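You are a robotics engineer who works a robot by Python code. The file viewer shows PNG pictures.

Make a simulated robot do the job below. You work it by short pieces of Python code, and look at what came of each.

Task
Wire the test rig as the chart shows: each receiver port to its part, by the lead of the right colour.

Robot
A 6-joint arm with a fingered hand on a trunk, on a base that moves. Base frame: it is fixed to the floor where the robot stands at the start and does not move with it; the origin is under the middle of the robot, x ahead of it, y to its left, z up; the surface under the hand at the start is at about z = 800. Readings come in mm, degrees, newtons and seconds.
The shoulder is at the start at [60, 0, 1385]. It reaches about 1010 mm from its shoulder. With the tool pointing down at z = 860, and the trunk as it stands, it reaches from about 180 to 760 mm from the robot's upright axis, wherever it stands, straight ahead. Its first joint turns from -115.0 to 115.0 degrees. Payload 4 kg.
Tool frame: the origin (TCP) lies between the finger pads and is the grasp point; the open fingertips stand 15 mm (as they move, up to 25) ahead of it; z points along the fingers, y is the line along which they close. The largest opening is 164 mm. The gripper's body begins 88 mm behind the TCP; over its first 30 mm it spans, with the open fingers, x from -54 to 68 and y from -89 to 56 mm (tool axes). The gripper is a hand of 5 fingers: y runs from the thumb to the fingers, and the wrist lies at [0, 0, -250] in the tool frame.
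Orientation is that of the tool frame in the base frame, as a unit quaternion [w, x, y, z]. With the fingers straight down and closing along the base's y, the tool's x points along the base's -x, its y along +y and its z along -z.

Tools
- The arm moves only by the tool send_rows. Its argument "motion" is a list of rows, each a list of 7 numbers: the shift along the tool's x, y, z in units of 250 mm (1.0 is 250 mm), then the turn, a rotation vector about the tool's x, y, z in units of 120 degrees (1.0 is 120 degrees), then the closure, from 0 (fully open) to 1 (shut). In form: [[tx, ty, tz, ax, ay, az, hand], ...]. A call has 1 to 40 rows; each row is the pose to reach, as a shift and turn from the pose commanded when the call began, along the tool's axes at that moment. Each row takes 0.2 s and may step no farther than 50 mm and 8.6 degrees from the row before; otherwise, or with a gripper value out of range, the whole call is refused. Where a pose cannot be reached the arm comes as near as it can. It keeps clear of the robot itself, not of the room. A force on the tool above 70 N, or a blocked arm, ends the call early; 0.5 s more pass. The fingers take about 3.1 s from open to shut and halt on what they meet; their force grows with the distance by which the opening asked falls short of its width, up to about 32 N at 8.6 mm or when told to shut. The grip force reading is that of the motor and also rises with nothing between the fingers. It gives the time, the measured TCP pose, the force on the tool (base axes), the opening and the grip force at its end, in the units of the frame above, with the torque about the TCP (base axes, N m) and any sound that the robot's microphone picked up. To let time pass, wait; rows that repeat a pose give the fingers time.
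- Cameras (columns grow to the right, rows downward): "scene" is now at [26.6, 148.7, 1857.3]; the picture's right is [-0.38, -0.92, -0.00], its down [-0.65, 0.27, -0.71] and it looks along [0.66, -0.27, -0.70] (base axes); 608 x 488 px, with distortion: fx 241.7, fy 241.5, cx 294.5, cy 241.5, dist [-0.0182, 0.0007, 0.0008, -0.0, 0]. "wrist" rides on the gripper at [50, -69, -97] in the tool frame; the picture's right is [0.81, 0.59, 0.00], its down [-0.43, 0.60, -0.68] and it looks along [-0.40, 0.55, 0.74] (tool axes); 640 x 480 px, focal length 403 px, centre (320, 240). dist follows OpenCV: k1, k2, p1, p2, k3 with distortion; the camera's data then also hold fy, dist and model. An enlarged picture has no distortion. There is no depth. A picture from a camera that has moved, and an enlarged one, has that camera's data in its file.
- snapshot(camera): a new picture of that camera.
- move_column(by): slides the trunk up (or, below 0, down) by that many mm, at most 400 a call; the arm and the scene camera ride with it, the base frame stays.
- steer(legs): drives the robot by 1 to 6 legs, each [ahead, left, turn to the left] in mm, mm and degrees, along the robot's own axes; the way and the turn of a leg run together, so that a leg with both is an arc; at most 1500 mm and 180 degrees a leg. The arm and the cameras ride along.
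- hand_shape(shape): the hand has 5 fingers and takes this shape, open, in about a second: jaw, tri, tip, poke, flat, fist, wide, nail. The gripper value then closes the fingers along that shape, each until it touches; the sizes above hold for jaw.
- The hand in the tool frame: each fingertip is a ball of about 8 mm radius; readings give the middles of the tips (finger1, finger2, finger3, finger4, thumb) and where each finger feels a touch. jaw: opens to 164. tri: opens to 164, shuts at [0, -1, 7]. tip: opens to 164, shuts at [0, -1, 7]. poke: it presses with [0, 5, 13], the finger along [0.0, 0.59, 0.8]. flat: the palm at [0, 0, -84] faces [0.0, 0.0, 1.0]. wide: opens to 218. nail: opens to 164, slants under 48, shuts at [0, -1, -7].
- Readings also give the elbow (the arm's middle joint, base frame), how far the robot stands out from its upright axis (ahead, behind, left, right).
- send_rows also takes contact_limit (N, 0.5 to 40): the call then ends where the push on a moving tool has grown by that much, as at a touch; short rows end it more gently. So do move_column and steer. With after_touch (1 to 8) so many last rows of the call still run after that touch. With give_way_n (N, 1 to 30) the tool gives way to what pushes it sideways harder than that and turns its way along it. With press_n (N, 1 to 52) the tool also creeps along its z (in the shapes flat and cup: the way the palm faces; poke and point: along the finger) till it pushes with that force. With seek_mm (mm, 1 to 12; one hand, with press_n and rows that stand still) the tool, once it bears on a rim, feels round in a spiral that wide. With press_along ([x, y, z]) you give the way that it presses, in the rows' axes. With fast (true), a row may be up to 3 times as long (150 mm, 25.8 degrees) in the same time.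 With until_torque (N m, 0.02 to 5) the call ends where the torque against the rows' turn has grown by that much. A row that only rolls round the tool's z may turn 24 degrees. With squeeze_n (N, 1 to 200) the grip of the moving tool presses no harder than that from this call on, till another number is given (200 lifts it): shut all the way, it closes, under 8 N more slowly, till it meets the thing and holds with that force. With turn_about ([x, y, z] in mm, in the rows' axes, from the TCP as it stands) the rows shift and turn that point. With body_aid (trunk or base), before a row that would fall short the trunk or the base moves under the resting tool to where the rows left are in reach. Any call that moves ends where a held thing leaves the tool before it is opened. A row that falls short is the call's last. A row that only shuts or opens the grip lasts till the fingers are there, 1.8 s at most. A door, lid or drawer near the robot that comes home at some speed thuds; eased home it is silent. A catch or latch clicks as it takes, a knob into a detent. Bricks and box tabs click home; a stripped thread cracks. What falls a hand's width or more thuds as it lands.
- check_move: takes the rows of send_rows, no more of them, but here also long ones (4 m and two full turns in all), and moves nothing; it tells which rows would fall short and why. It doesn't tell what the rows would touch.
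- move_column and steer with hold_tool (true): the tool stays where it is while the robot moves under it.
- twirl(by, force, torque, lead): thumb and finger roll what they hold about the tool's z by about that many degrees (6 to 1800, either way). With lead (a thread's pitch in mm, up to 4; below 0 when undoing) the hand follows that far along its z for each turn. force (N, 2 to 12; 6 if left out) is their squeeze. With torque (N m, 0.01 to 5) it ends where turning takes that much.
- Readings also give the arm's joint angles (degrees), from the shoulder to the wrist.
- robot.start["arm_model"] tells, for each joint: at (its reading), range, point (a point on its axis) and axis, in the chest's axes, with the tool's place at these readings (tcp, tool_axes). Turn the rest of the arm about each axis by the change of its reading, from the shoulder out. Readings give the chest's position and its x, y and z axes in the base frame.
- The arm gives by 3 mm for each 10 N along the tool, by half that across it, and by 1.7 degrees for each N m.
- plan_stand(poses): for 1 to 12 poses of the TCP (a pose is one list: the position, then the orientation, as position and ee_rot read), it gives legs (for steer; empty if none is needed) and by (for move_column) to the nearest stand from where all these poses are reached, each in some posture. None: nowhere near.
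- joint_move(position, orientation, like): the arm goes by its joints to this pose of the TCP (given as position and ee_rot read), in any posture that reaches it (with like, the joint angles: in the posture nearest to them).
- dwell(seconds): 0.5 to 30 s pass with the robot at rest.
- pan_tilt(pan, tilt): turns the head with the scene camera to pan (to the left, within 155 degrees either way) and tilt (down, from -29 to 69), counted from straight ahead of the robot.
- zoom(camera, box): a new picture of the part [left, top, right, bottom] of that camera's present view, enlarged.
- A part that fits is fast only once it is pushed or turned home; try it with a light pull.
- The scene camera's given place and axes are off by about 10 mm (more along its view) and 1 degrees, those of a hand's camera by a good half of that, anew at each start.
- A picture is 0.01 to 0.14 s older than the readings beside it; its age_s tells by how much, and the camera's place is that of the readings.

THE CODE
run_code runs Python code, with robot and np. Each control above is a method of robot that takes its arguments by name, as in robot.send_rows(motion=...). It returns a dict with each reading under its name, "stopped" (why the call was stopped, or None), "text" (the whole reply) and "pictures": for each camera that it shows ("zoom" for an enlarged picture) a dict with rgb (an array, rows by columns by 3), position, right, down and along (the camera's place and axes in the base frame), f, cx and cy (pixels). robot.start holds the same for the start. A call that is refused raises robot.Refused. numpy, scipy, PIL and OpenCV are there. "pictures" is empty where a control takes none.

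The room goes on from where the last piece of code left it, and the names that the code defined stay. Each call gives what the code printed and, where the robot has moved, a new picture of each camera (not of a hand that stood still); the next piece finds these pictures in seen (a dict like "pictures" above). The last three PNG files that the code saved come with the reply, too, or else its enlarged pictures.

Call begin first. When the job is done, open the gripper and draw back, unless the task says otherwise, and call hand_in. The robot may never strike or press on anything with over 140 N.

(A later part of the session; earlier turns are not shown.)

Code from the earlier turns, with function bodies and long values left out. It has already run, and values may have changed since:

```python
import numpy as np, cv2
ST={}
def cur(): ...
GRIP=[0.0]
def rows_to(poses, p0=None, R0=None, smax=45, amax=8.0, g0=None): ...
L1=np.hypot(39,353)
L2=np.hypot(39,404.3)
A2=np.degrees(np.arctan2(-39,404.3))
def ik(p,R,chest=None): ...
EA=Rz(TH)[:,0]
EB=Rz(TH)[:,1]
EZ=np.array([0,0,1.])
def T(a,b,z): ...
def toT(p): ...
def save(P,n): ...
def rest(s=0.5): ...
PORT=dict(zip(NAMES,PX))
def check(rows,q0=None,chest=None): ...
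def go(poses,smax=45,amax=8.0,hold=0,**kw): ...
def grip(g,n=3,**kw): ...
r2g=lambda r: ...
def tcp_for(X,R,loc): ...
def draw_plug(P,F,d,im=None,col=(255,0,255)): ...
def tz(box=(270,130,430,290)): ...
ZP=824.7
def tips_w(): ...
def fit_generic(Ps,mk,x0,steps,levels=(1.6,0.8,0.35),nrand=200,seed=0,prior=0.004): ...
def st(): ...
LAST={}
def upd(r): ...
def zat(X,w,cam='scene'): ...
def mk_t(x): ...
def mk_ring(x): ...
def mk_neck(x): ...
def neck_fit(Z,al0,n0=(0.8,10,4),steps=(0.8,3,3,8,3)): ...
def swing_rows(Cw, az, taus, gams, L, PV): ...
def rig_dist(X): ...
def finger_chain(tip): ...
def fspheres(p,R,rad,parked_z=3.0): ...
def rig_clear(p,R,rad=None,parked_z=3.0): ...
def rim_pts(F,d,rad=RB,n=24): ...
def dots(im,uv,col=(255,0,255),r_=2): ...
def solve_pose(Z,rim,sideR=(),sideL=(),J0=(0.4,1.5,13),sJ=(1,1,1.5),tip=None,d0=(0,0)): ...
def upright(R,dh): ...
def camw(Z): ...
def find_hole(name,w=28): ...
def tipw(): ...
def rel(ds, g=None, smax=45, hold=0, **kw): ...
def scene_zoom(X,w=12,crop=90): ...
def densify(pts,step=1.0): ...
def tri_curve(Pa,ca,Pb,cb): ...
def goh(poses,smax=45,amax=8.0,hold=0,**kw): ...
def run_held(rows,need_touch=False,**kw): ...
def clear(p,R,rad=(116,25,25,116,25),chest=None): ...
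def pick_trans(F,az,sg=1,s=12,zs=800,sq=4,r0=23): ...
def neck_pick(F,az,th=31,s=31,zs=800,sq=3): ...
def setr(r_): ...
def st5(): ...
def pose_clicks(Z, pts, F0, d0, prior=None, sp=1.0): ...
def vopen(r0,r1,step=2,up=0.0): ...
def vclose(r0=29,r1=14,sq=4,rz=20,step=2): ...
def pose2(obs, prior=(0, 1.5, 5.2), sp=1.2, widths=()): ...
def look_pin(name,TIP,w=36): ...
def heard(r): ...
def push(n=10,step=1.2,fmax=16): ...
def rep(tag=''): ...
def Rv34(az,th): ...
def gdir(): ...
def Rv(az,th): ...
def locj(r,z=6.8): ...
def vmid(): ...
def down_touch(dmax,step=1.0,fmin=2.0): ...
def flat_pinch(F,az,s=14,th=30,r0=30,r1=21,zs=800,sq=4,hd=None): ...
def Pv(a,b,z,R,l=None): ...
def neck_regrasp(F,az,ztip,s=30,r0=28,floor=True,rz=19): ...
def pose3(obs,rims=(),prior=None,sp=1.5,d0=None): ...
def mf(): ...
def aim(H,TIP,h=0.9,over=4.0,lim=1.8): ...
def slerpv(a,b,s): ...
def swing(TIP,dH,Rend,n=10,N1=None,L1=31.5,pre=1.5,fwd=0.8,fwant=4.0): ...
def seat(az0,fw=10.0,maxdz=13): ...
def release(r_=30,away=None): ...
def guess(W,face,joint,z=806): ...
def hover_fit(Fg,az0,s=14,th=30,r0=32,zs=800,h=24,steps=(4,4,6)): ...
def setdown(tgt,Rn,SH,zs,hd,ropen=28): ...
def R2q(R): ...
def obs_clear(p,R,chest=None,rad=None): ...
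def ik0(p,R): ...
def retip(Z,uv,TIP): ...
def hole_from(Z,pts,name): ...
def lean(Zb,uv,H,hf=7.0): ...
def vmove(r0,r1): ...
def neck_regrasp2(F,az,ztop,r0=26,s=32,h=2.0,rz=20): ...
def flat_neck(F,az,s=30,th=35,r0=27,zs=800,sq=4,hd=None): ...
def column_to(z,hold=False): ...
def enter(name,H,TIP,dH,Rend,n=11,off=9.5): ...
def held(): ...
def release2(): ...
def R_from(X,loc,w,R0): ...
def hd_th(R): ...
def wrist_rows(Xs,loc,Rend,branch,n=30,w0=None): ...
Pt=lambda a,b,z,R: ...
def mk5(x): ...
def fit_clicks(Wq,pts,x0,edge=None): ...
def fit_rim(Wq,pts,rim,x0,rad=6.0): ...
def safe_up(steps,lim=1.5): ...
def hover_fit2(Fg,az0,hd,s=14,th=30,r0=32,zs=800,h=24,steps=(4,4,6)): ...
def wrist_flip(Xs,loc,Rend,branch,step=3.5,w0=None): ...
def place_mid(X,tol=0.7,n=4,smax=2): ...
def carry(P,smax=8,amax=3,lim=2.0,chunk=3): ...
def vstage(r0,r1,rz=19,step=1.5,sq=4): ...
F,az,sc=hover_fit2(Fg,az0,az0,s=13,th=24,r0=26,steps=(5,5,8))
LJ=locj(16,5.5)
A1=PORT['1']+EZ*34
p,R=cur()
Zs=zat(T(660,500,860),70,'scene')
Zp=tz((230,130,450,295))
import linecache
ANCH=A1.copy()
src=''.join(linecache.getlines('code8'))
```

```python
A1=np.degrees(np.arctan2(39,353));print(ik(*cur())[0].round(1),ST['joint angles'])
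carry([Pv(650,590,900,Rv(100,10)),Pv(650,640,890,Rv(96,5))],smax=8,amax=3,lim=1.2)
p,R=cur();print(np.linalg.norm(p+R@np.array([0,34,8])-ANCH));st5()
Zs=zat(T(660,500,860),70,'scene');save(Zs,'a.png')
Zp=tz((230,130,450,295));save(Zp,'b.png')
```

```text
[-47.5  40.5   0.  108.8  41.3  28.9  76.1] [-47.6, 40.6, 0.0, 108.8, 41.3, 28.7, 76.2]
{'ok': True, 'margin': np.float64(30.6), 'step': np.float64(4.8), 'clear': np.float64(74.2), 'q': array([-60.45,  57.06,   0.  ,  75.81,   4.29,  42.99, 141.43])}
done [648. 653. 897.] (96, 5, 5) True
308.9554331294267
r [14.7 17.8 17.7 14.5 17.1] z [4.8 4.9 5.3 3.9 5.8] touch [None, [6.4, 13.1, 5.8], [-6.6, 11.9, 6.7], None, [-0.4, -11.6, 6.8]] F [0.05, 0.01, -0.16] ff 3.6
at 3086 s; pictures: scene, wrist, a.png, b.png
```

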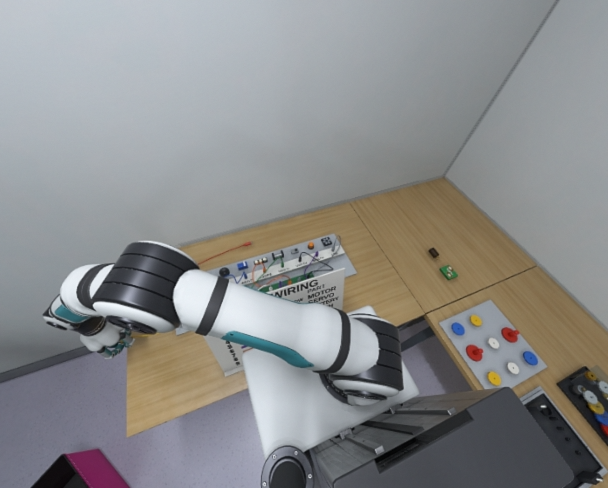

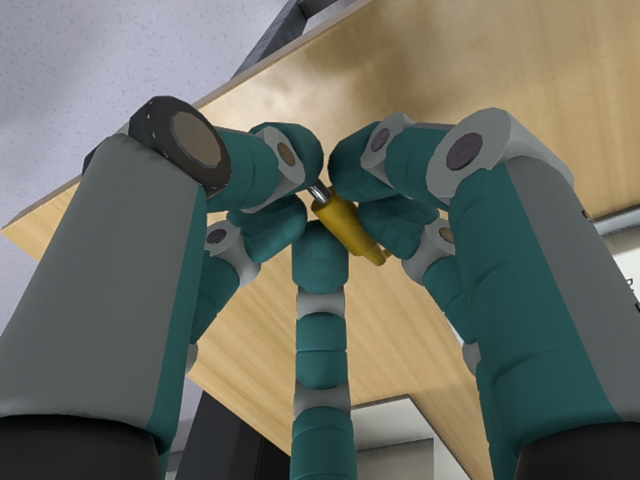

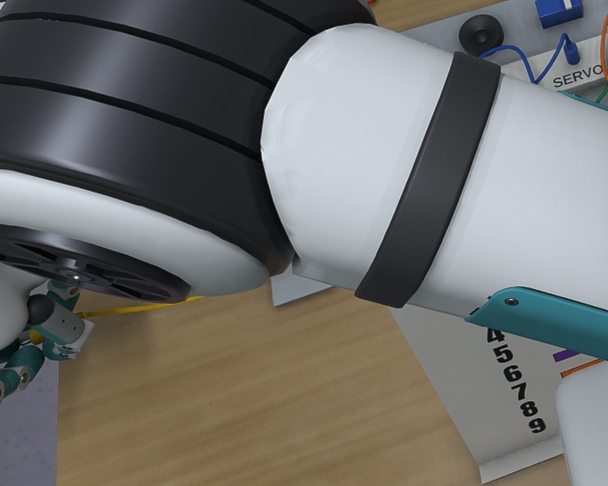

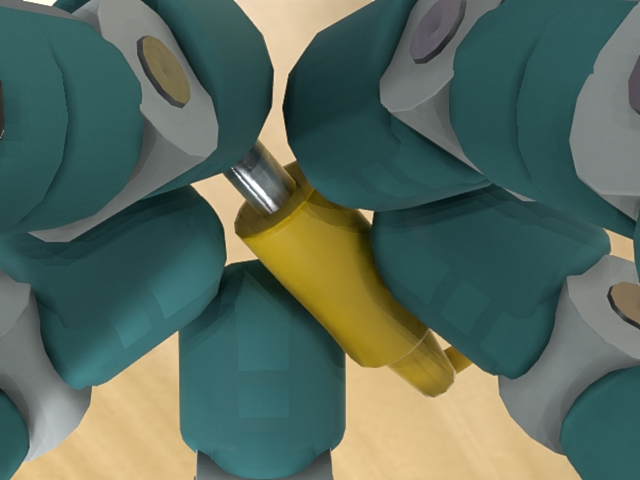

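```python
carry([Pv(648,665,850,Rv(96,3)),Pv(648,680,838,Rv(96,3))],smax=4,amax=3,lim=1.0,chunk=2)
p,R=cur();print(np.linalg.norm(p+R@np.array([0,34,8])-ANCH));st5()
Zp=tz((230,130,450,295));save(Zp,'b.png')
```

```text
{'ok': True, 'margin': np.float64(26.9), 'step': np.float64(1.1), 'clear': np.float64(143.6), 'q': array([-62.61,  69.42,   0.  ,  60.03,   2.27,  47.88, 145.14])}
done [646. 694. 843.] (96, 3, 3) True
349.2002341411253
r [14.7 19.  16.9 14.5 17.1] z [4.8 5.  5.2 3.9 5.8] touch [None, [5.8, 12.7, 6.1], [-6.1, 12.2, 4.5], None, [-0.3, -9.8, 6.7]] F [-0.11, -0.27, -0.27] ff 3.8
at 3094 s; pictures: scene, wrist, b.png
```

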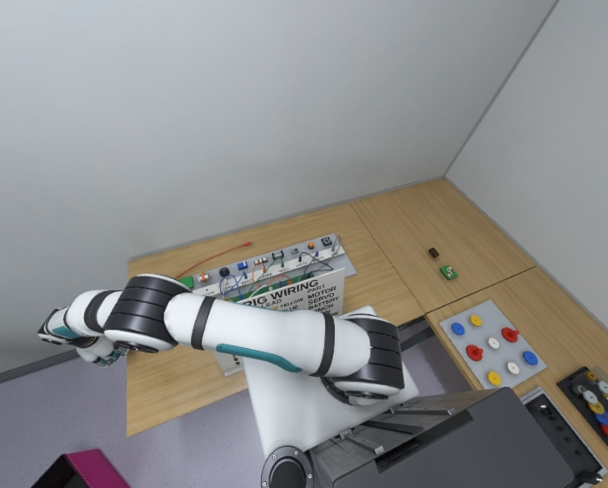

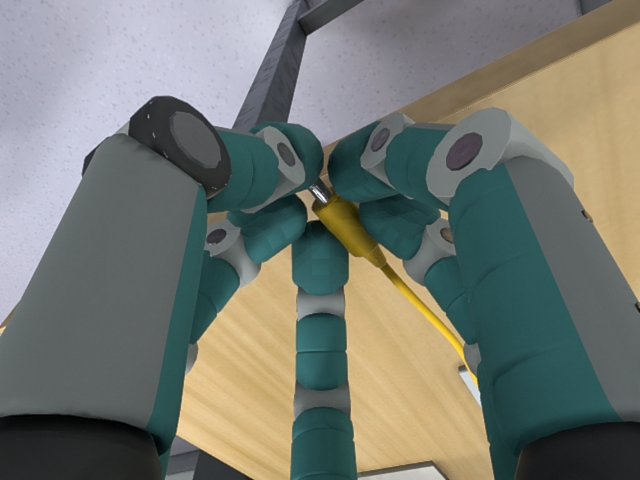

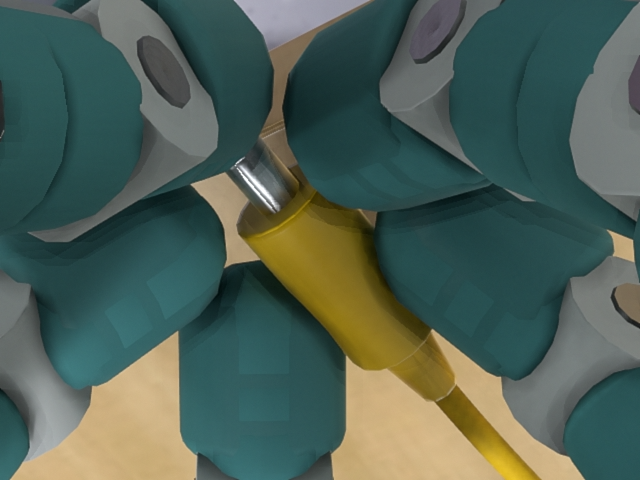

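```python
Fh,dh,res=pose_clicks(Zp,[(0,(274,208)),(-24,(385,335)),(-34,(438,388))],[0,0,7],-gdir()*0.9+[0,0,.1],prior=[0,12.6,5.6],sp=0.5)
print(Fh,dh,res,'pitch',np.degrees(np.arcsin(dh[2])),'yaw',np.degrees(np.arctan2(dh[0],-dh[1])))
P=[Pv(665,610,860,Rv(88,12)),Pv(690,560,872,Rv(75,20))]
print(check(rows_to(P)));goh(P,smax=10,amax=4,hold=2);rest();print(ST['joint angles'])
Rend=Rv(8,16);Xe=T(738,492,868)
print([q.round(0) for q in ik(tcp_for(Xe,Rend,LJ),Rend)])
rows=wrist_flip([T(715,525,875),Xe],LJ,Rend,1);print(check(rows));print([hd_th(r[1]) for r in rows])
```

```text
[-0.65 -0.09  6.29] [-0.03 -1.    0.06] 1.1208505116330367 pitch 3.5525225879001323 yaw -1.719966367947103
{'ok': True, 'margin': np.float64(29.1), 'step': np.float64(14.6), 'clear': np.float64(87.1), 'q': array([-50.83,  47.86,   0.  , 100.78,  32.78,  15.12, 125.31])}
[-50.8, 47.7, 0.0, 100.6, 31.6, 15.8, 126.3]
[array([ -50.,   48.,    0.,  100.,  -29.,   22., -112.]), array([-50.,  48.,   0., 100., 151., -22.,  68.])]
wrist [ 32.  16. 126.] -> [151. -22.  68.] 36 max step 5.4
{'ok': True, 'margin': np.float64(13.0), 'step': np.float64(6.1), 'clear': np.float64(48.8), 'q': array([-49.84,  48.22,   0.  ,  99.9 , 151.05, -22.23,  67.87])}
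[(73, 20, 20), (71, 21, 21), (69, 22, 22), (67, 22, 22), (65, 23, 23), (63, 23, 23), (61, 24, 24), (59, 24, 24), (57, 24, 25), (55, 25, 25), (53, 25, 25), (51, 25, 25), (49, 25, 26), (47, 25, 26), (46, 26, 26), (48, 26, 26), (46, 26, 26), (44, 26, 26), (43, 26, 26), (41, 26, 26), (39, 26, 26), (37, 26, 26), (35, 25, 25), (33, 25, 25), (31, 25, 25), (29, 24, 24), (27, 24, 24), (25, 23, 23), (23, 23, 23), (21, 22, 22), (19, 21, 21), (17, 20, 20), (15, 19, 19), (12, 18, 18), (10, 17, 17), (8, 16, 16)]
at 3099 s; pictures: scene, wrist
```

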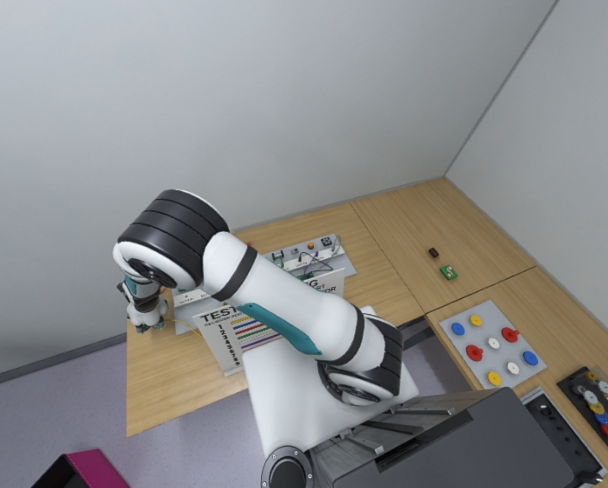

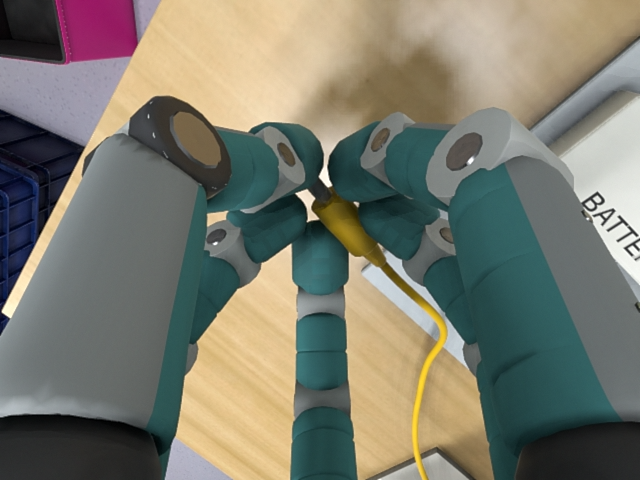

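```python
r=run_held(rows+[rows[-1]]*2);rest();print(ST['joint angles'],hd_th(cur()[1]),held());st5()
Zp=tz((230,130,450,295));save(Zp,'a.png')
```

```text
[-49.9, 48.3, 0.0, 99.9, 151.0, -21.9, 68.2] (8, 16, 16) True
r [14.7 17.9 17.8 14.5 17. ] z [4.8 5.4 4.7 3.9 5.6] touch [None, [5.6, 13.0, 5.7], [-5.7, 13.1, 4.2], None, [-0.1, -10.9, 7.0]] F [-0.29, 0.15, 0.32] ff 3.7
at 3107 s; pictures: scene, wrist, a.png
```

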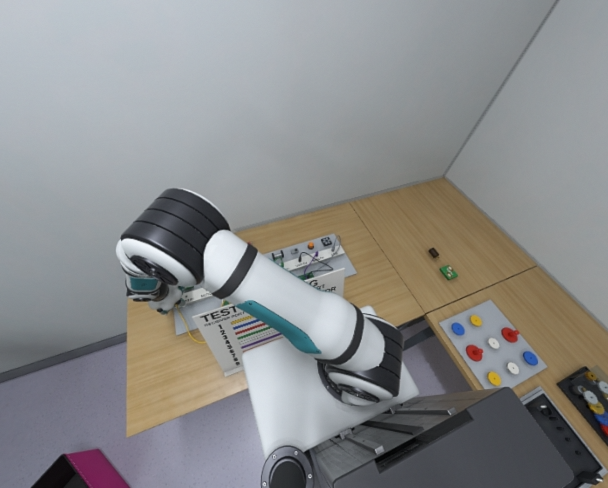

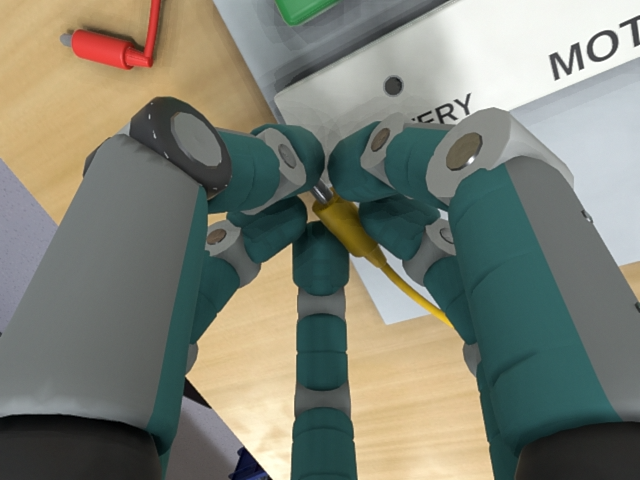

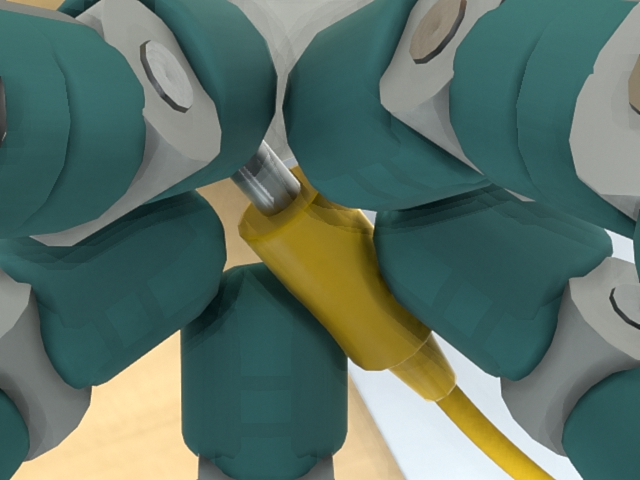

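```python
SH=Fh-24*dh;Rn=Rv(7,12.5);tgt=T(740,485,ZP+7.5)
print(check(rows_to([(tcp_for(tgt+EZ*14,Rn,SH),Rn,None),(tcp_for(tgt,Rn,SH),Rn,None)])))
F,az,sc=setdown(tgt,Rn,SH,ZP,8,28)
```

```text
{'ok': True, 'margin': np.float64(4.1), 'step': np.float64(9.9), 'clear': np.float64(94.0), 'q': array([-47.49,  53.7 ,   0.  ,  94.85, 159.13, -23.09,  59.17])}
down 5.0 [751.4  485.78 833.56]
r [14.7 17.3 17.9 14.5 17.8] z [4.8 4.5 5.2 3.9 5.3] touch [None, [6.4, 13.1, 6.3], [-7.2, 12.5, 9.2], None, [-0.1, -11.1, 6.9]] F [-0.8, 0.4, 2.2] ff 4.1
None
r [27.9 26.8 27.8 26.8 26.9] z [7.  5.7 5.4 6.8 6.7] touch [None, None, [-11.7, 22.9, 14.5], None, None] F [0.22, 0.34, 0.43] ff 0.0
fit [768.97 490.   830.7 ] 8.3 0.41 [751.11 485.9  833.47]
at 3116 s; pictures: scene, wrist, a.png
```

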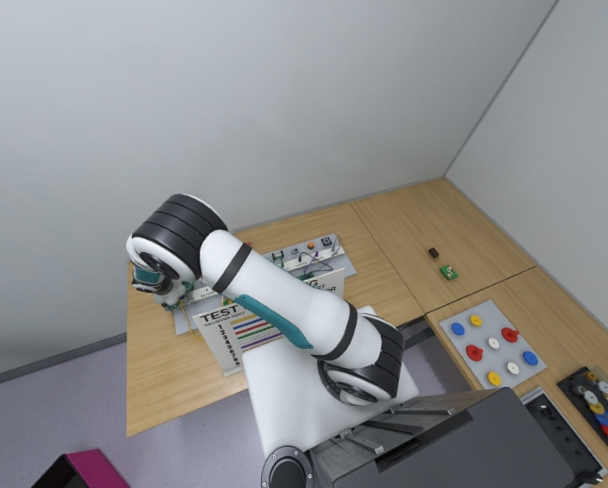

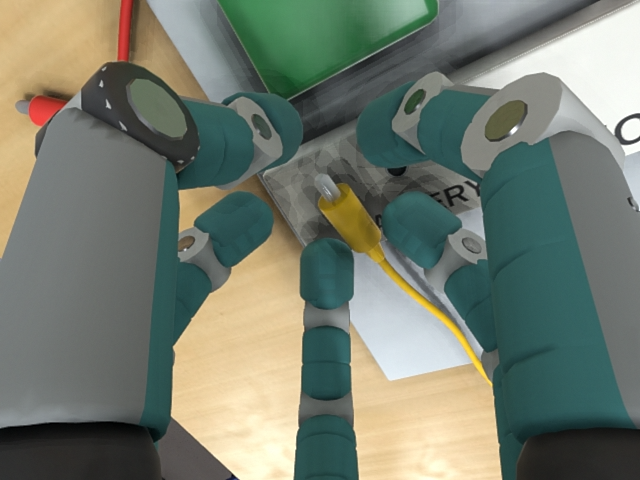

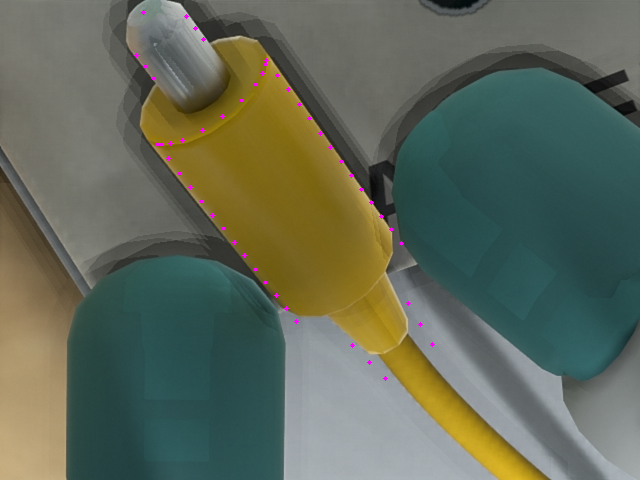

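```python
Wq=camw(tz((270,150,430,270)))
x,sc=fit_generic([Wq],mk5,[763,489,836,8,14],(4,3,4,6,10),nrand=500,prior=0.002);print(x,sc)
F,d=mk5(x);save(draw_plug(Wq,F,d),'b.png');print([toT(F-d*s) for s in (-9.6,0,24,32.5)])
m=vmid();M=T(*m);setr(28)
Rn=Rv(7,29);N=F-d*33;N0=N.copy();N0[2]=836
P=[(tcp_for(M+EZ*2.5,Rv(7,14),locj(28)),Rv(7,14),None),(tcp_for(M+EZ*2.5,Rn,locj(28)),Rn,None),(tcp_for(N0,Rn,locj(28)),Rn,None)]
c=check(rows_to(P,smax=4,amax=2));print(c)
if sc>0.4 and c['ok']:
    go(P,smax=4,amax=2,hold=2);rest();st5();print(tips_w())
    Wq2=camw(tz((260,140,420,260)))
    x3,sc=fit_generic([Wq2],mk5,x,(2,2,2,5,6),nrand=300,prior=0.002);print(x3,sc)
    F,d=mk5(x3);save(draw_plug(Wq2,F,d),'a.png');print([toT(F-d*s) for s in (-9.6,0,24,32.5)])
```

```text
[768.41 485.46 836.81   0.67  19.19] 0.4698759841179068
[array([777.47, 485.57, 839.96]), array([768.41, 485.46, 836.81]), array([745.74, 485.2 , 828.92]), array([737.71, 485.11, 826.12])]
{'ok': True, 'margin': np.float64(7.7), 'step': np.float64(8.4), 'clear': np.float64(39.9), 'q': array([-53.2 ,  50.88,   0.  , 105.35,  97.02, -20.62, 124.89])}
r [27.9 26.8 29.4 28.1 26.9] z [7.  5.7 6.9 6.9 6.7] touch None F [0.57, -0.31, -0.03] ff 0.0
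[[768.38 462.58 851.48]
 [740.29 469.53 837.75]
 [734.83 502.5  835.36]
 [761.13 515.49 850.8 ]
 [780.63 491.18 860.4 ]]
[771.67 485.48 836.87   3.7   11.09] 0.5476604835313748
[array([781.07, 486.08, 838.72]), array([771.67, 485.48, 836.87]), array([748.17, 483.95, 832.26]), array([739.84, 483.42, 830.62])]
at 3119 s; pictures: scene, wrist, b.png, a.png
```

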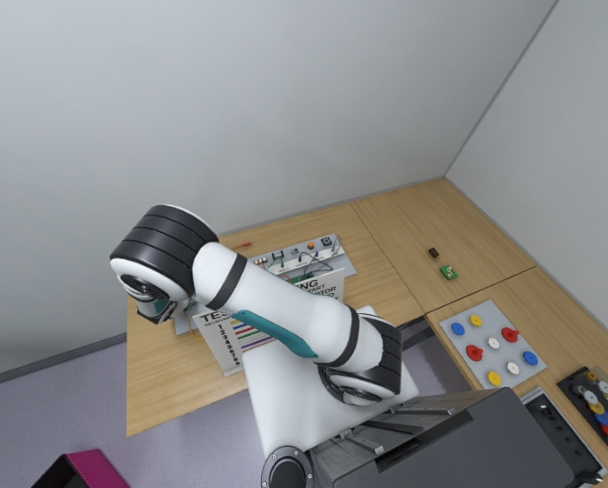

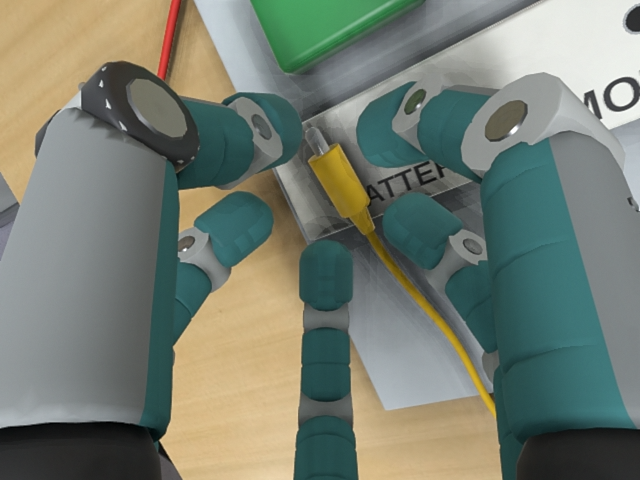

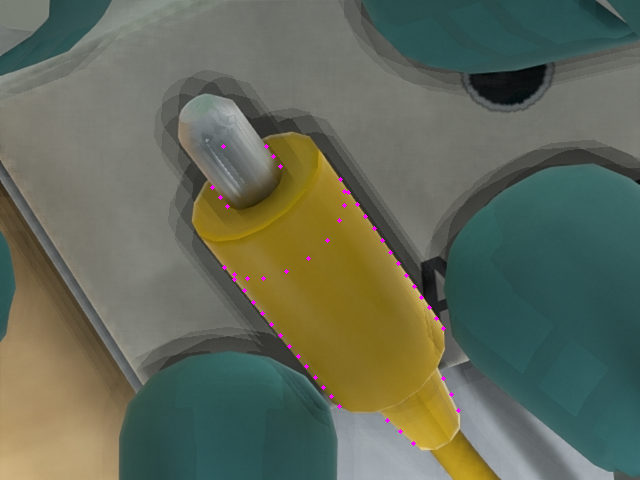

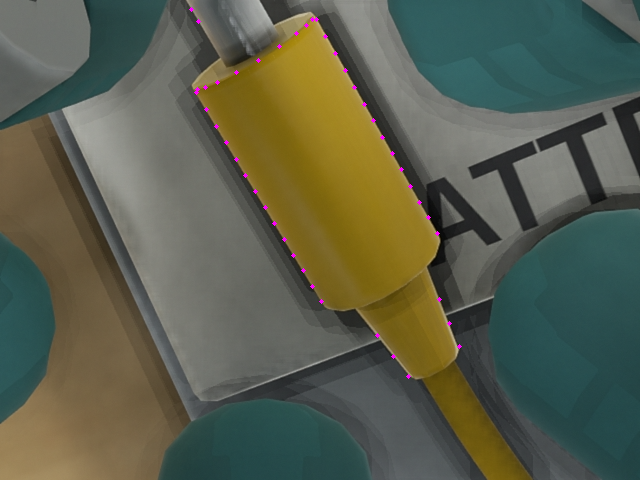

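```python
az=x3[3];Fl=F.copy();Fl[2]=ZP+6
rel([EZ*6],hold=1)
Rp=flat_pinch(Fl,az,s=14,th=26,r0=28,zs=ZP,hd=5)
print(held());Zp=tz((230,130,450,295));save(Zp,'a.png')
```

```text
rig [14.99  1.27  1.27 15.13 24.17]
err [ 1.78 -0.84]
down 7.0 [757.85 483.94 833.14]
r [27.4 26.9 26.5 28.1 26.9] z [6.5 6.1 6.5 6.9 6.7] touch [None, [12.7, 23.6, 14.2], [-10.7, 23.7, 15.3], None, None] F [-0.2, 0.5, 3.8] ff 0.0
None
r [12.6 16.5 16.8 14.3 15.4] z [2.9 6.  5.3 3.3 4.8] touch [None, [6.5, 12.0, 6.2], [-6.4, 13.1, 6.0], None, None] F [-0.6, -0.2, -0.3] ff 3.5
True
at 3132 s; pictures: scene, wrist, a.png
```

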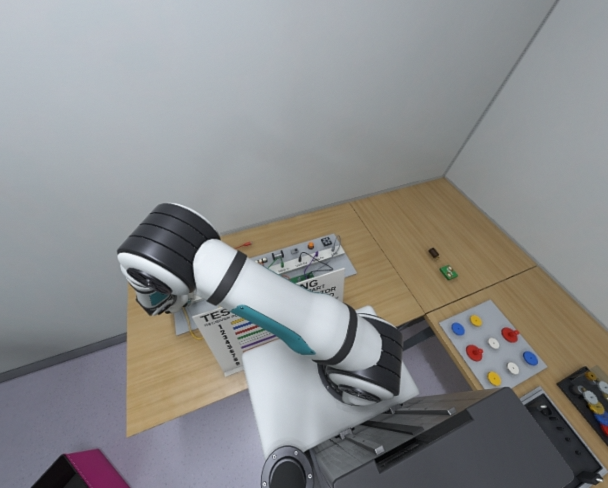

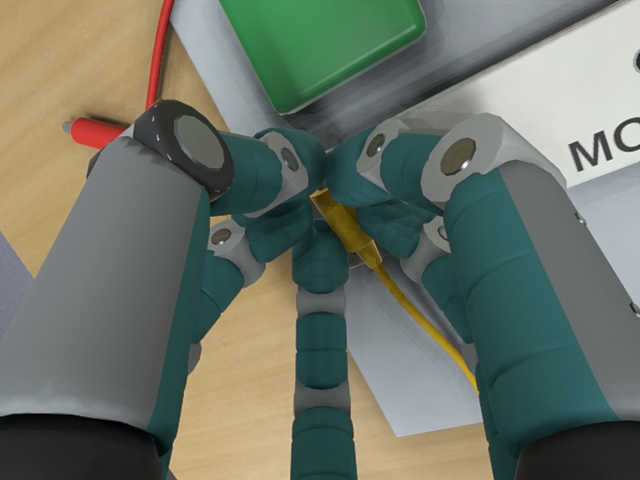

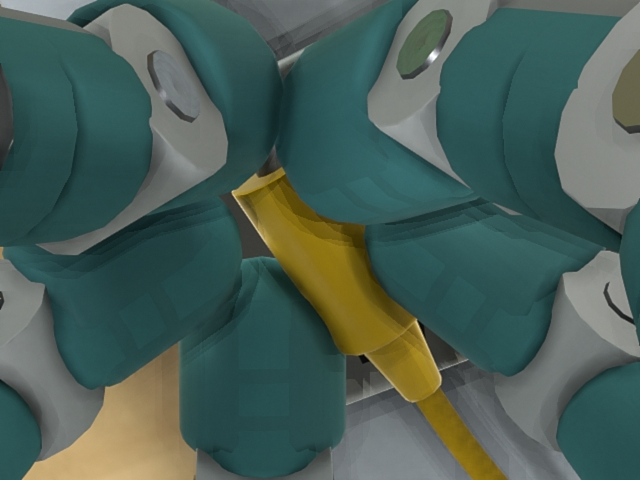

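```python
Fh,dh,res=pose_clicks(Zp,[(0,(272,180)),(-24,(380,329)),(-34,(423,392))],[0,0,9],-gdir()*0.9+[0,0,.3],prior=[0,12.5,6.1],sp=0.5)
print(Fh,dh,res,'pitch',np.degrees(np.arcsin(dh[2])));SH=Fh-24*dh
p,R=cur();sh=toT(p+R@SH);print(sh)
rel([EZ*2.5],hold=1);rel([EA*(739.5-sh[0])],smax=3,hold=2);down_touch(6,1.0,1.2)
p,R=cur();print(toT(p+R@SH))
vopen(15.5,27,up=1.5,step=1.5);rest()
Wq2=camw(tz((270,150,430,270)))
x3,sc=fit_generic([Wq2],mk5,[763.5,485,835,4,11],(4,2,3,5,8),nrand=500,prior=0.002);print(x3,sc)
F,d=mk5(x3);save(draw_plug(Wq2,F,d),'a.png');print([toT(F-d*s) for s in (-9.6,0,24,32.5)],vmid())
```

```text
[ 0.31 -1.64  9.07] [ 0.02 -0.98  0.2 ] 0.5839920645065535 pitch 11.679067754624825
[751.47 483.67 830.11]
stop: stopped in row 2: the held thing left the tool; the commanded pose is 
down 6.0 [750.14 484.09 832.78]
r [12.4 15.7 16.3 14.3 15.4] z [3.8 4.6 4.5 3.3 4.8] touch [[7.9, -1.2, 6.3], [6.6, 11.1, 5.0], [-7.0, 11.0, 7.8], None, None] F [0.5, 0.9, 2.3] ff 3.7
[740.29 483.02 828.31]
None
r [27.3 29.  28.2 28.6 26.4] z [5.5 6.  7.9 6.1 6. ] touch [None, [10.7, 24.6, 15.1], [-10.5, 24.5, 16.2], None, None] F [-0.22, -0.23, 5.54] ff 0.2
[764.04 483.78 837.97   3.28  14.6 ] 0.53540102003949
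[array([773.32, 484.31, 840.39]), array([764.04, 483.78, 837.97]), array([740.86, 482.45, 831.92]), array([732.64, 481.98, 829.78])] [748.72 483.1  833.14]
at 3140 s; pictures: scene, wrist, a.png
```

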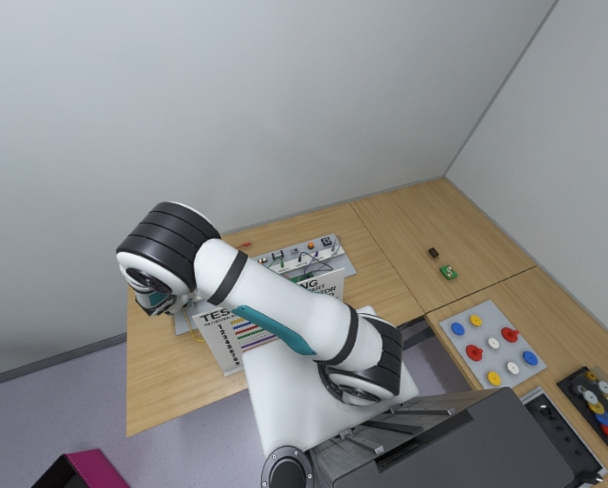

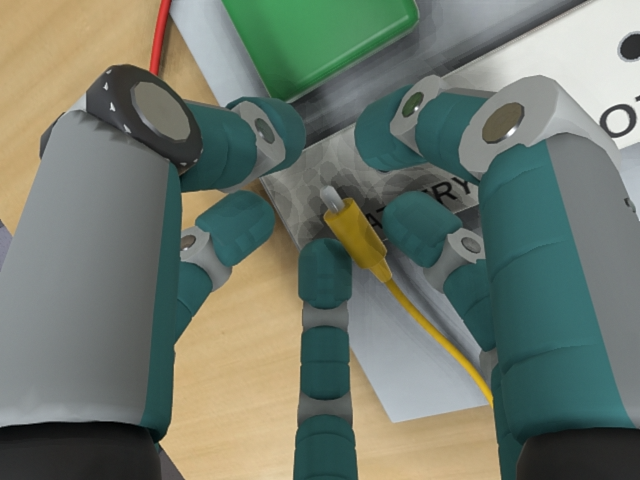

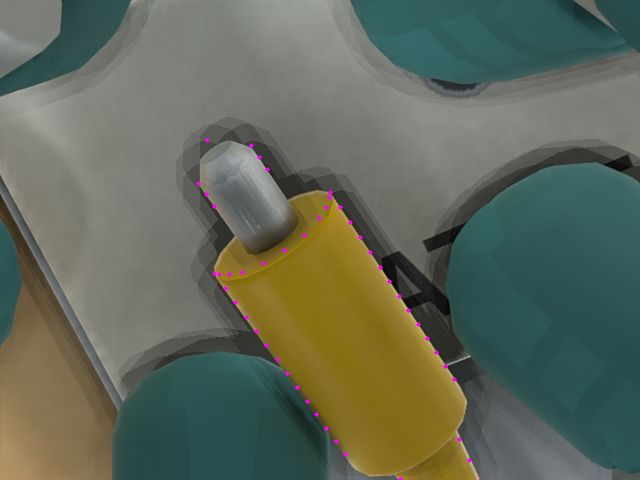

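```python
rel([EZ*6],hold=2);rest();m=vmid();setr(27)
Rn=Rv(3.5,29);N=toT(F-d*33);N[0]=732.3
P=[(tcp_for(T(m[0],m[1],839),Rn,locj(27)),Rn,None),(tcp_for(T(N[0],N[1],839),Rn,locj(27)),Rn,None)]
print(check(rows_to(P,smax=4,amax=2)));go(P,smax=4,amax=2,hold=2)
rows=[[*map(float,(locj(27)-locj(r_))/250),0,0,0,r2g(r_)] for r_ in (25,23,21,20,20,20)]
upd(robot.send_rows(motion=rows));GRIP[0]=r2g(20);setr(20)
place_mid([N[0],N[1],839]);print(tips_w())
Wq2=camw(tz((260,130,420,250)))
x3,sc=fit_generic([Wq2],mk5,x3,(2,2,2,5,6),nrand=300,prior=0.002);print(x3,sc)
F,d=mk5(x3);save(draw_plug(Wq2,F,d),'a.png');print([toT(F-d*s) for s in (-9.6,0,24,32.5)])
```

```text
{'ok': True, 'margin': np.float64(41.3), 'step': np.float64(5.7), 'clear': np.float64(39.6), 'q': array([-53.98,  50.34,   0.  , 105.68, 100.79, -22.35, 125.06])}
mid [733.34 482.23 837.89] want [732.3  481.95 839.  ] None
[[753.89 464.62 848.99]
 [734.04 470.31 837.53]
 [732.63 494.16 838.25]
 [750.91 502.92 848.99]
 [764.08 484.83 856.84]]
[762.02 483.72 839.49   2.34  17.19] 0.48383549042372165
[array([771.18, 484.1 , 842.33]), array([762.02, 483.72, 839.49]), array([739.11, 482.79, 832.4 ]), array([731.  , 482.46, 829.89])]
at 3150 s; pictures: scene, wrist, a.png
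```

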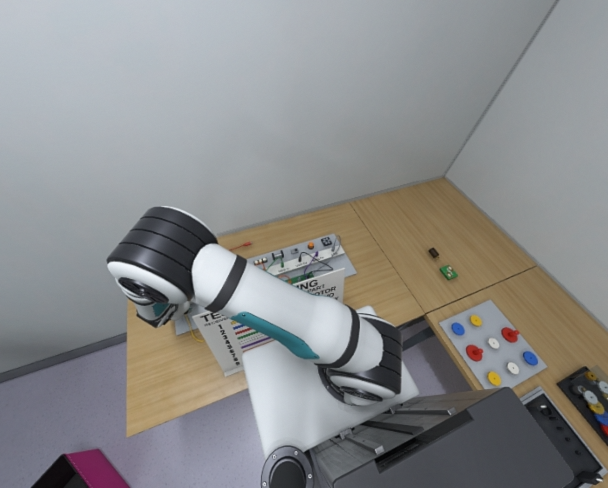

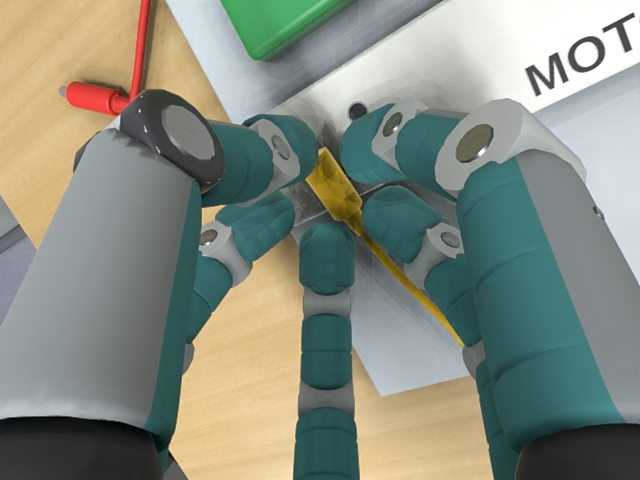

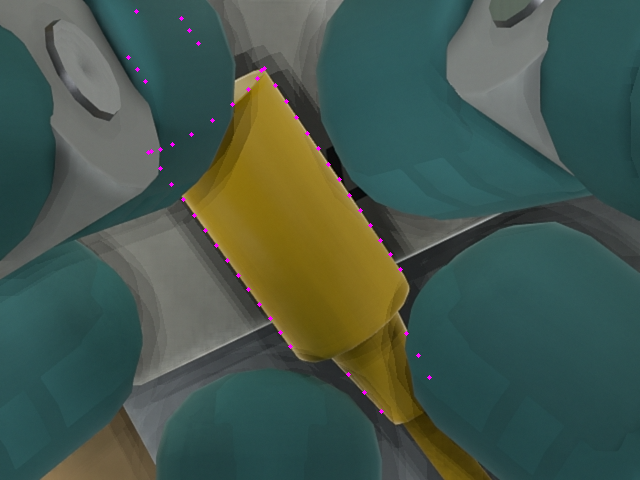

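```python
rel([-EA*2.3],hold=2)
for i in range(9):
    if vmid()[2]<827.6: break
    rel([-EZ*1.5],hold=2);print(vmid(),LAST.get('touch'),toT(mf()).round(1))
    if np.linalg.norm(mf())>2: break
rest();print(tips_w())
Wq2=camw(tz((260,130,420,250)))
x3,sc=fit_generic([Wq2],mk5,[761,483.7,832,2.5,3],(3,2,2,5,6),nrand=400,prior=0.002);print(x3,sc)
F,d=mk5(x3);save(draw_plug(Wq2,F,d),'a.png');print([toT(F-d*s) for s in (-9.6,0,24,32.5)])
```

```text
[731.46 482.05 837.21] None [0.1 0.3 0.2]
[732.09 481.87 836.29] None [ 0.  -0.1  0. ]
[731.04 482.32 834.41] None [-0.3 -0.2 -0. ]
[730.58 481.63 832.69] None [ 0.2 -0.  -0.3]
[732.14 482.   831.09] None [-0.1  0.2  0.1]
[731.18 479.72 827.89] None [ 0.4 -0.2  0.1]
[730.29 480.33 828.31] None [0.7 0.4 0.2]
[730.31 481.4  826.51] None [-0.1  0.  -0.1]
[[750.92 463.73 837.49]
 [731.07 469.41 826.03]
 [729.66 493.26 826.75]
 [747.94 502.02 837.49]
 [761.11 483.93 845.34]]
[756.94 482.79 833.4    1.87  10.98] 0.43279141502587626
[array([766.36, 483.1 , 835.23]), array([756.94, 482.79, 833.4 ]), array([733.39, 482.02, 828.83]), array([725.05, 481.75, 827.21])]
at 3157 s; pictures: scene, wrist, a.png
```

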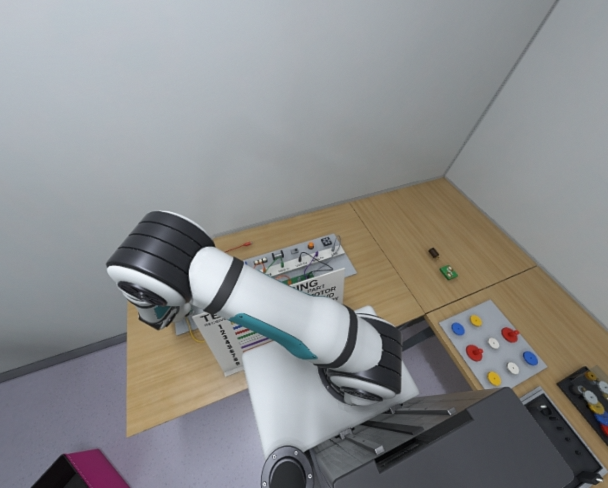

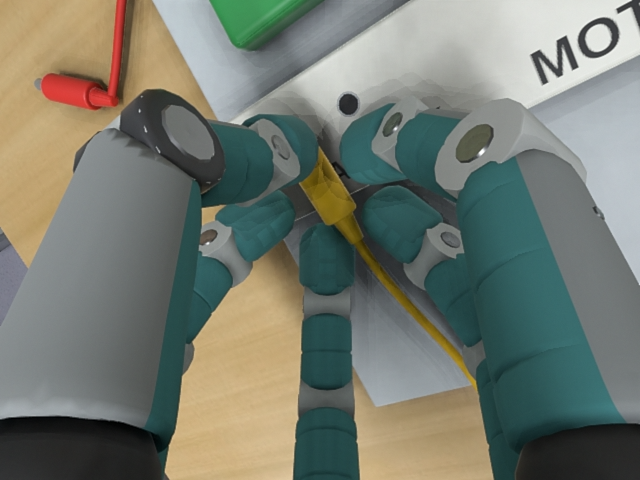

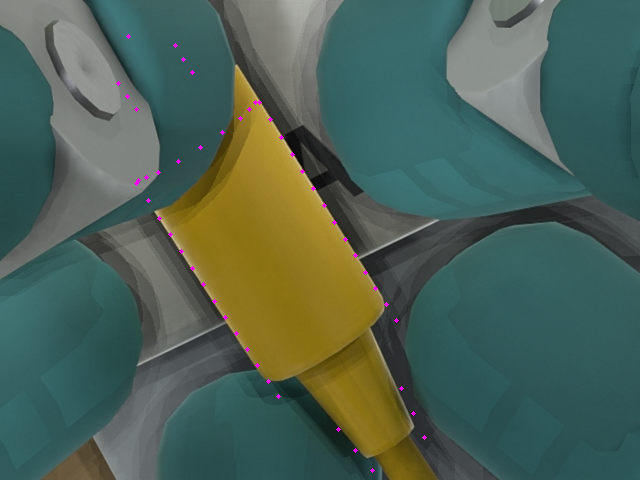

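```python
vstage(20,14,step=1.0)
save(tz((230,130,450,295)),'a.png')
if held() and mf()[2]<3:
    rel([EZ*3,EZ*8],smax=3,hold=2);st5()
    grip(1.0,n=4,squeeze_n=4);st5()
    rel([EZ*8,EZ*22],smax=6,hold=2)
    grip(1.0,n=5,squeeze_n=5.5);st5()
    save(tz((230,90,450,255)),'b.png')
```

```text
stopped in row 3: the held thing left the tool; the commanded pose is now the measured one [729.94 482.39 827.67]
r [17.4 19.2 18.2 19.  19. ] z [7.3 6.2 6.9 5.8 8. ] touch None F [0.0, -0.8, 0.2] ff 0.1
at 3159 s; pictures: scene, wrist, a.png
```

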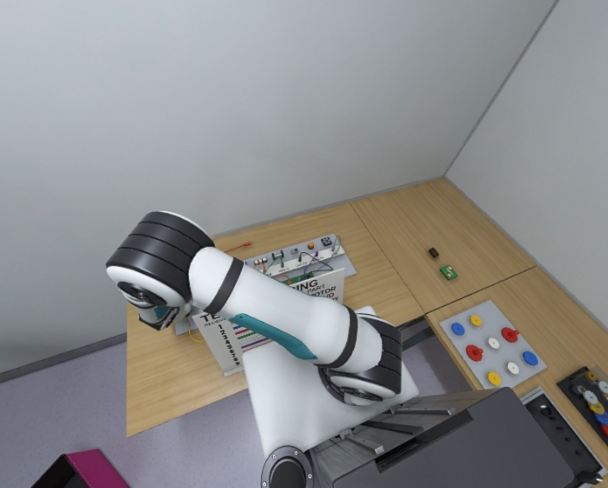

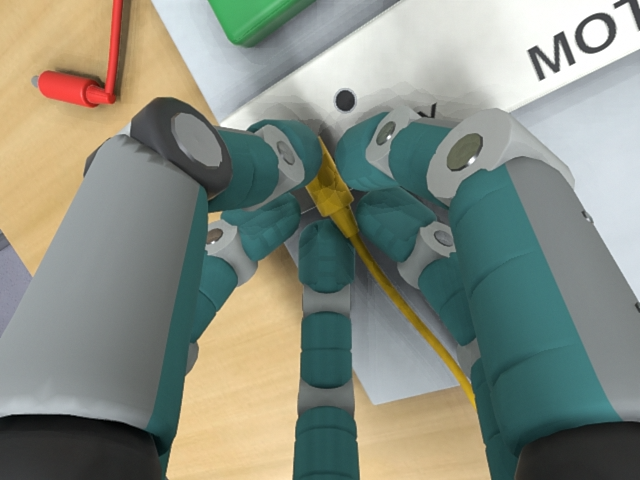

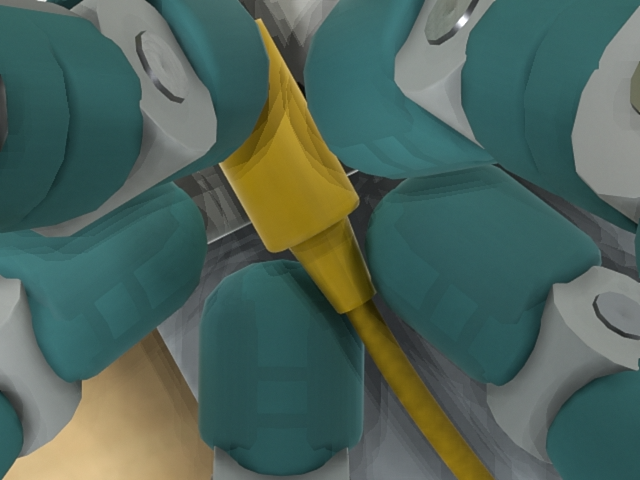

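```python
GRIP[0]=r2g(18);setr(18)
rel([EA*1.5],hold=2);print(vmid())
vstage(18,14,step=1.0)
save(tz((230,130,450,295)),'a.png')
if held() and mf()[2]<3:
    rel([EZ*3,EZ*8],smax=3,hold=2);st5()
    grip(1.0,n=4,squeeze_n=4);st5()
    rel([EZ*8,EZ*22],smax=6,hold=2)
    grip(1.0,n=5,squeeze_n=5.5);st5()
    save(tz((230,90,450,255)),'b.png')
```

```text
[732.76 480.91 828.15]
None [731.73 483.26 832.47]
r [11.3 13.6 14.5 11.9 15.2] z [3.9 4.8 5.  4.4 4.8] touch [[6.8, -0.1, 5.7], [3.6, 8.3, 5.2], [-4.0, 9.3, 4.1], [-7.6, -0.2, 6.3], [-0.3, -13.6, 13.5]] F [0.8, 0.17, 2.85] ff 3.6
r [11.3 13.5 14.5 11.9 14.1] z [3.9 4.9 5.  4.4 5.9] touch [None, [3.5, 8.7, 3.5], [-4.2, 7.8, 4.0], None, None] F [-0.01, 0.37, -0.13] ff 4.1
r [11.3 13.5 14.5 11.9 14.1] z [3.9 4.9 5.  4.4 5.9] touch [None, [3.9, 7.8, 3.6], [-3.8, 7.5, 4.2], None, None] F [0.33, -0.24, -0.27] ff 3.8
r [10.9 12.9 13.6 10.5 12.7] z [4.2 4.8 4.8 4.3 6.1] touch [[4.7, -3.8, 6.0], [3.0, 7.3, 4.1], [-3.8, 7.5, 4.8], [-5.5, -3.9, 5.2], None] F [-0.05, -0.15, -0.14] ff 5.9
at 3166 s; pictures: scene, wrist, a.png, b.png
```

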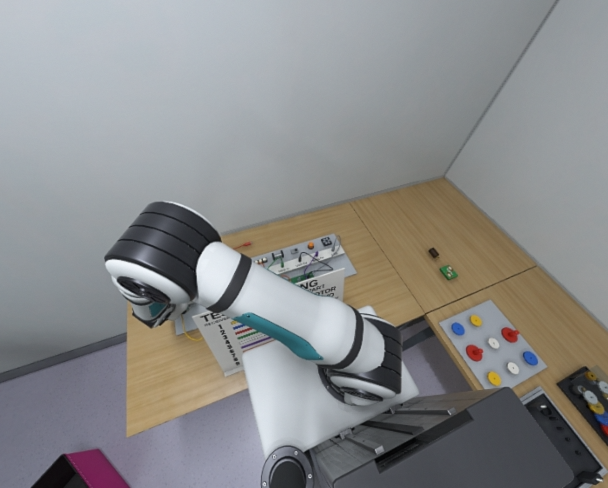

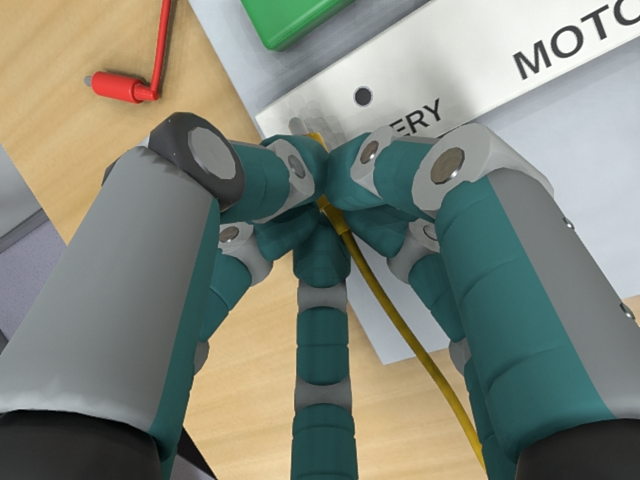

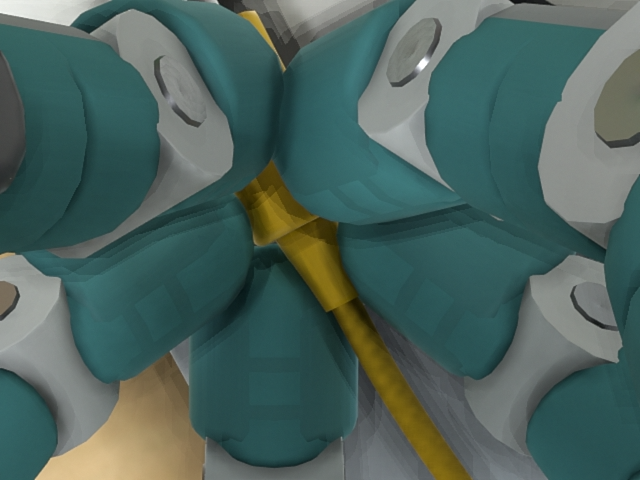

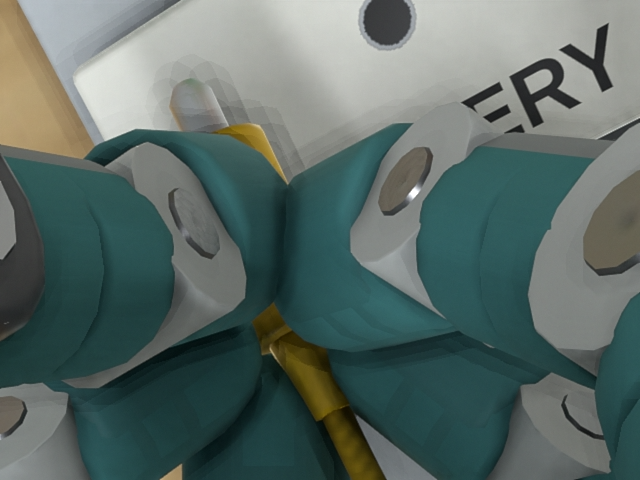

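```python
LJ=locj(9,5.5);setr(14);grip(1.0,n=2,squeeze_n=5)
Rend=Rv(66,8)
rows=wrist_flip([T(735,475,885),T(750,445,905)],LJ,Rend,0);c=check(rows);print(c);print([hd_th(r[1]) for r in rows][::3])
r=run_held(rows+[rows[-1]]*2);rest();print(ST['joint angles'],hd_th(cur()[1]),held())
P=[Pv(763,375,905,Rv(66,-12))];print(check(rows_to(P)));goh(P,smax=8,amax=3,hold=2);rest();st5()
Za=tz((255,85,355,160)); Zb=tz((280,175,380,250));save(Za,'a.png');save(Zb,'b.png')
```

```text
wrist [103. -23. 123.] -> [  7.  28. 148.] 30 max step 5.1
{'ok': True, 'margin': np.float64(23.9), 'step': np.float64(6.0), 'clear': np.float64(30.5), 'q': array([-40.54,  42.31,   0.  , 102.58,   7.5 ,  27.93, 148.15])}
[(6, 29, 29), (12, 28, 28), (18, 27, 28), (23, 26, 27), (29, 25, 26), (31, 21, 23), (38, 19, 21), (45, 17, 18), (53, 14, 15), (61, 11, 11)]
[-40.3, 42.0, 0.0, 103.1, 7.9, 27.6, 147.8] (66, 8, 8) True
{'ok': True, 'margin': np.float64(14.6), 'step': np.float64(8.0), 'clear': np.float64(142.0), 'q': array([-38.24,  47.89,   0.  ,  92.55,  -7.15,  50.3 , 157.35])}
r [10.9 12.9 13.6 10.7 11.9] z [4.2 4.8 4.8 3.6 5.2] touch [[5.0, -3.5, 6.6], [3.2, 7.9, 4.9], [-3.2, 6.7, 4.6], [-4.1, -3.9, 6.1], None] F [-0.2, 0.07, 0.08] ff 5.1
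at 3177 s; pictures: scene, wrist, a.png, b.png
```

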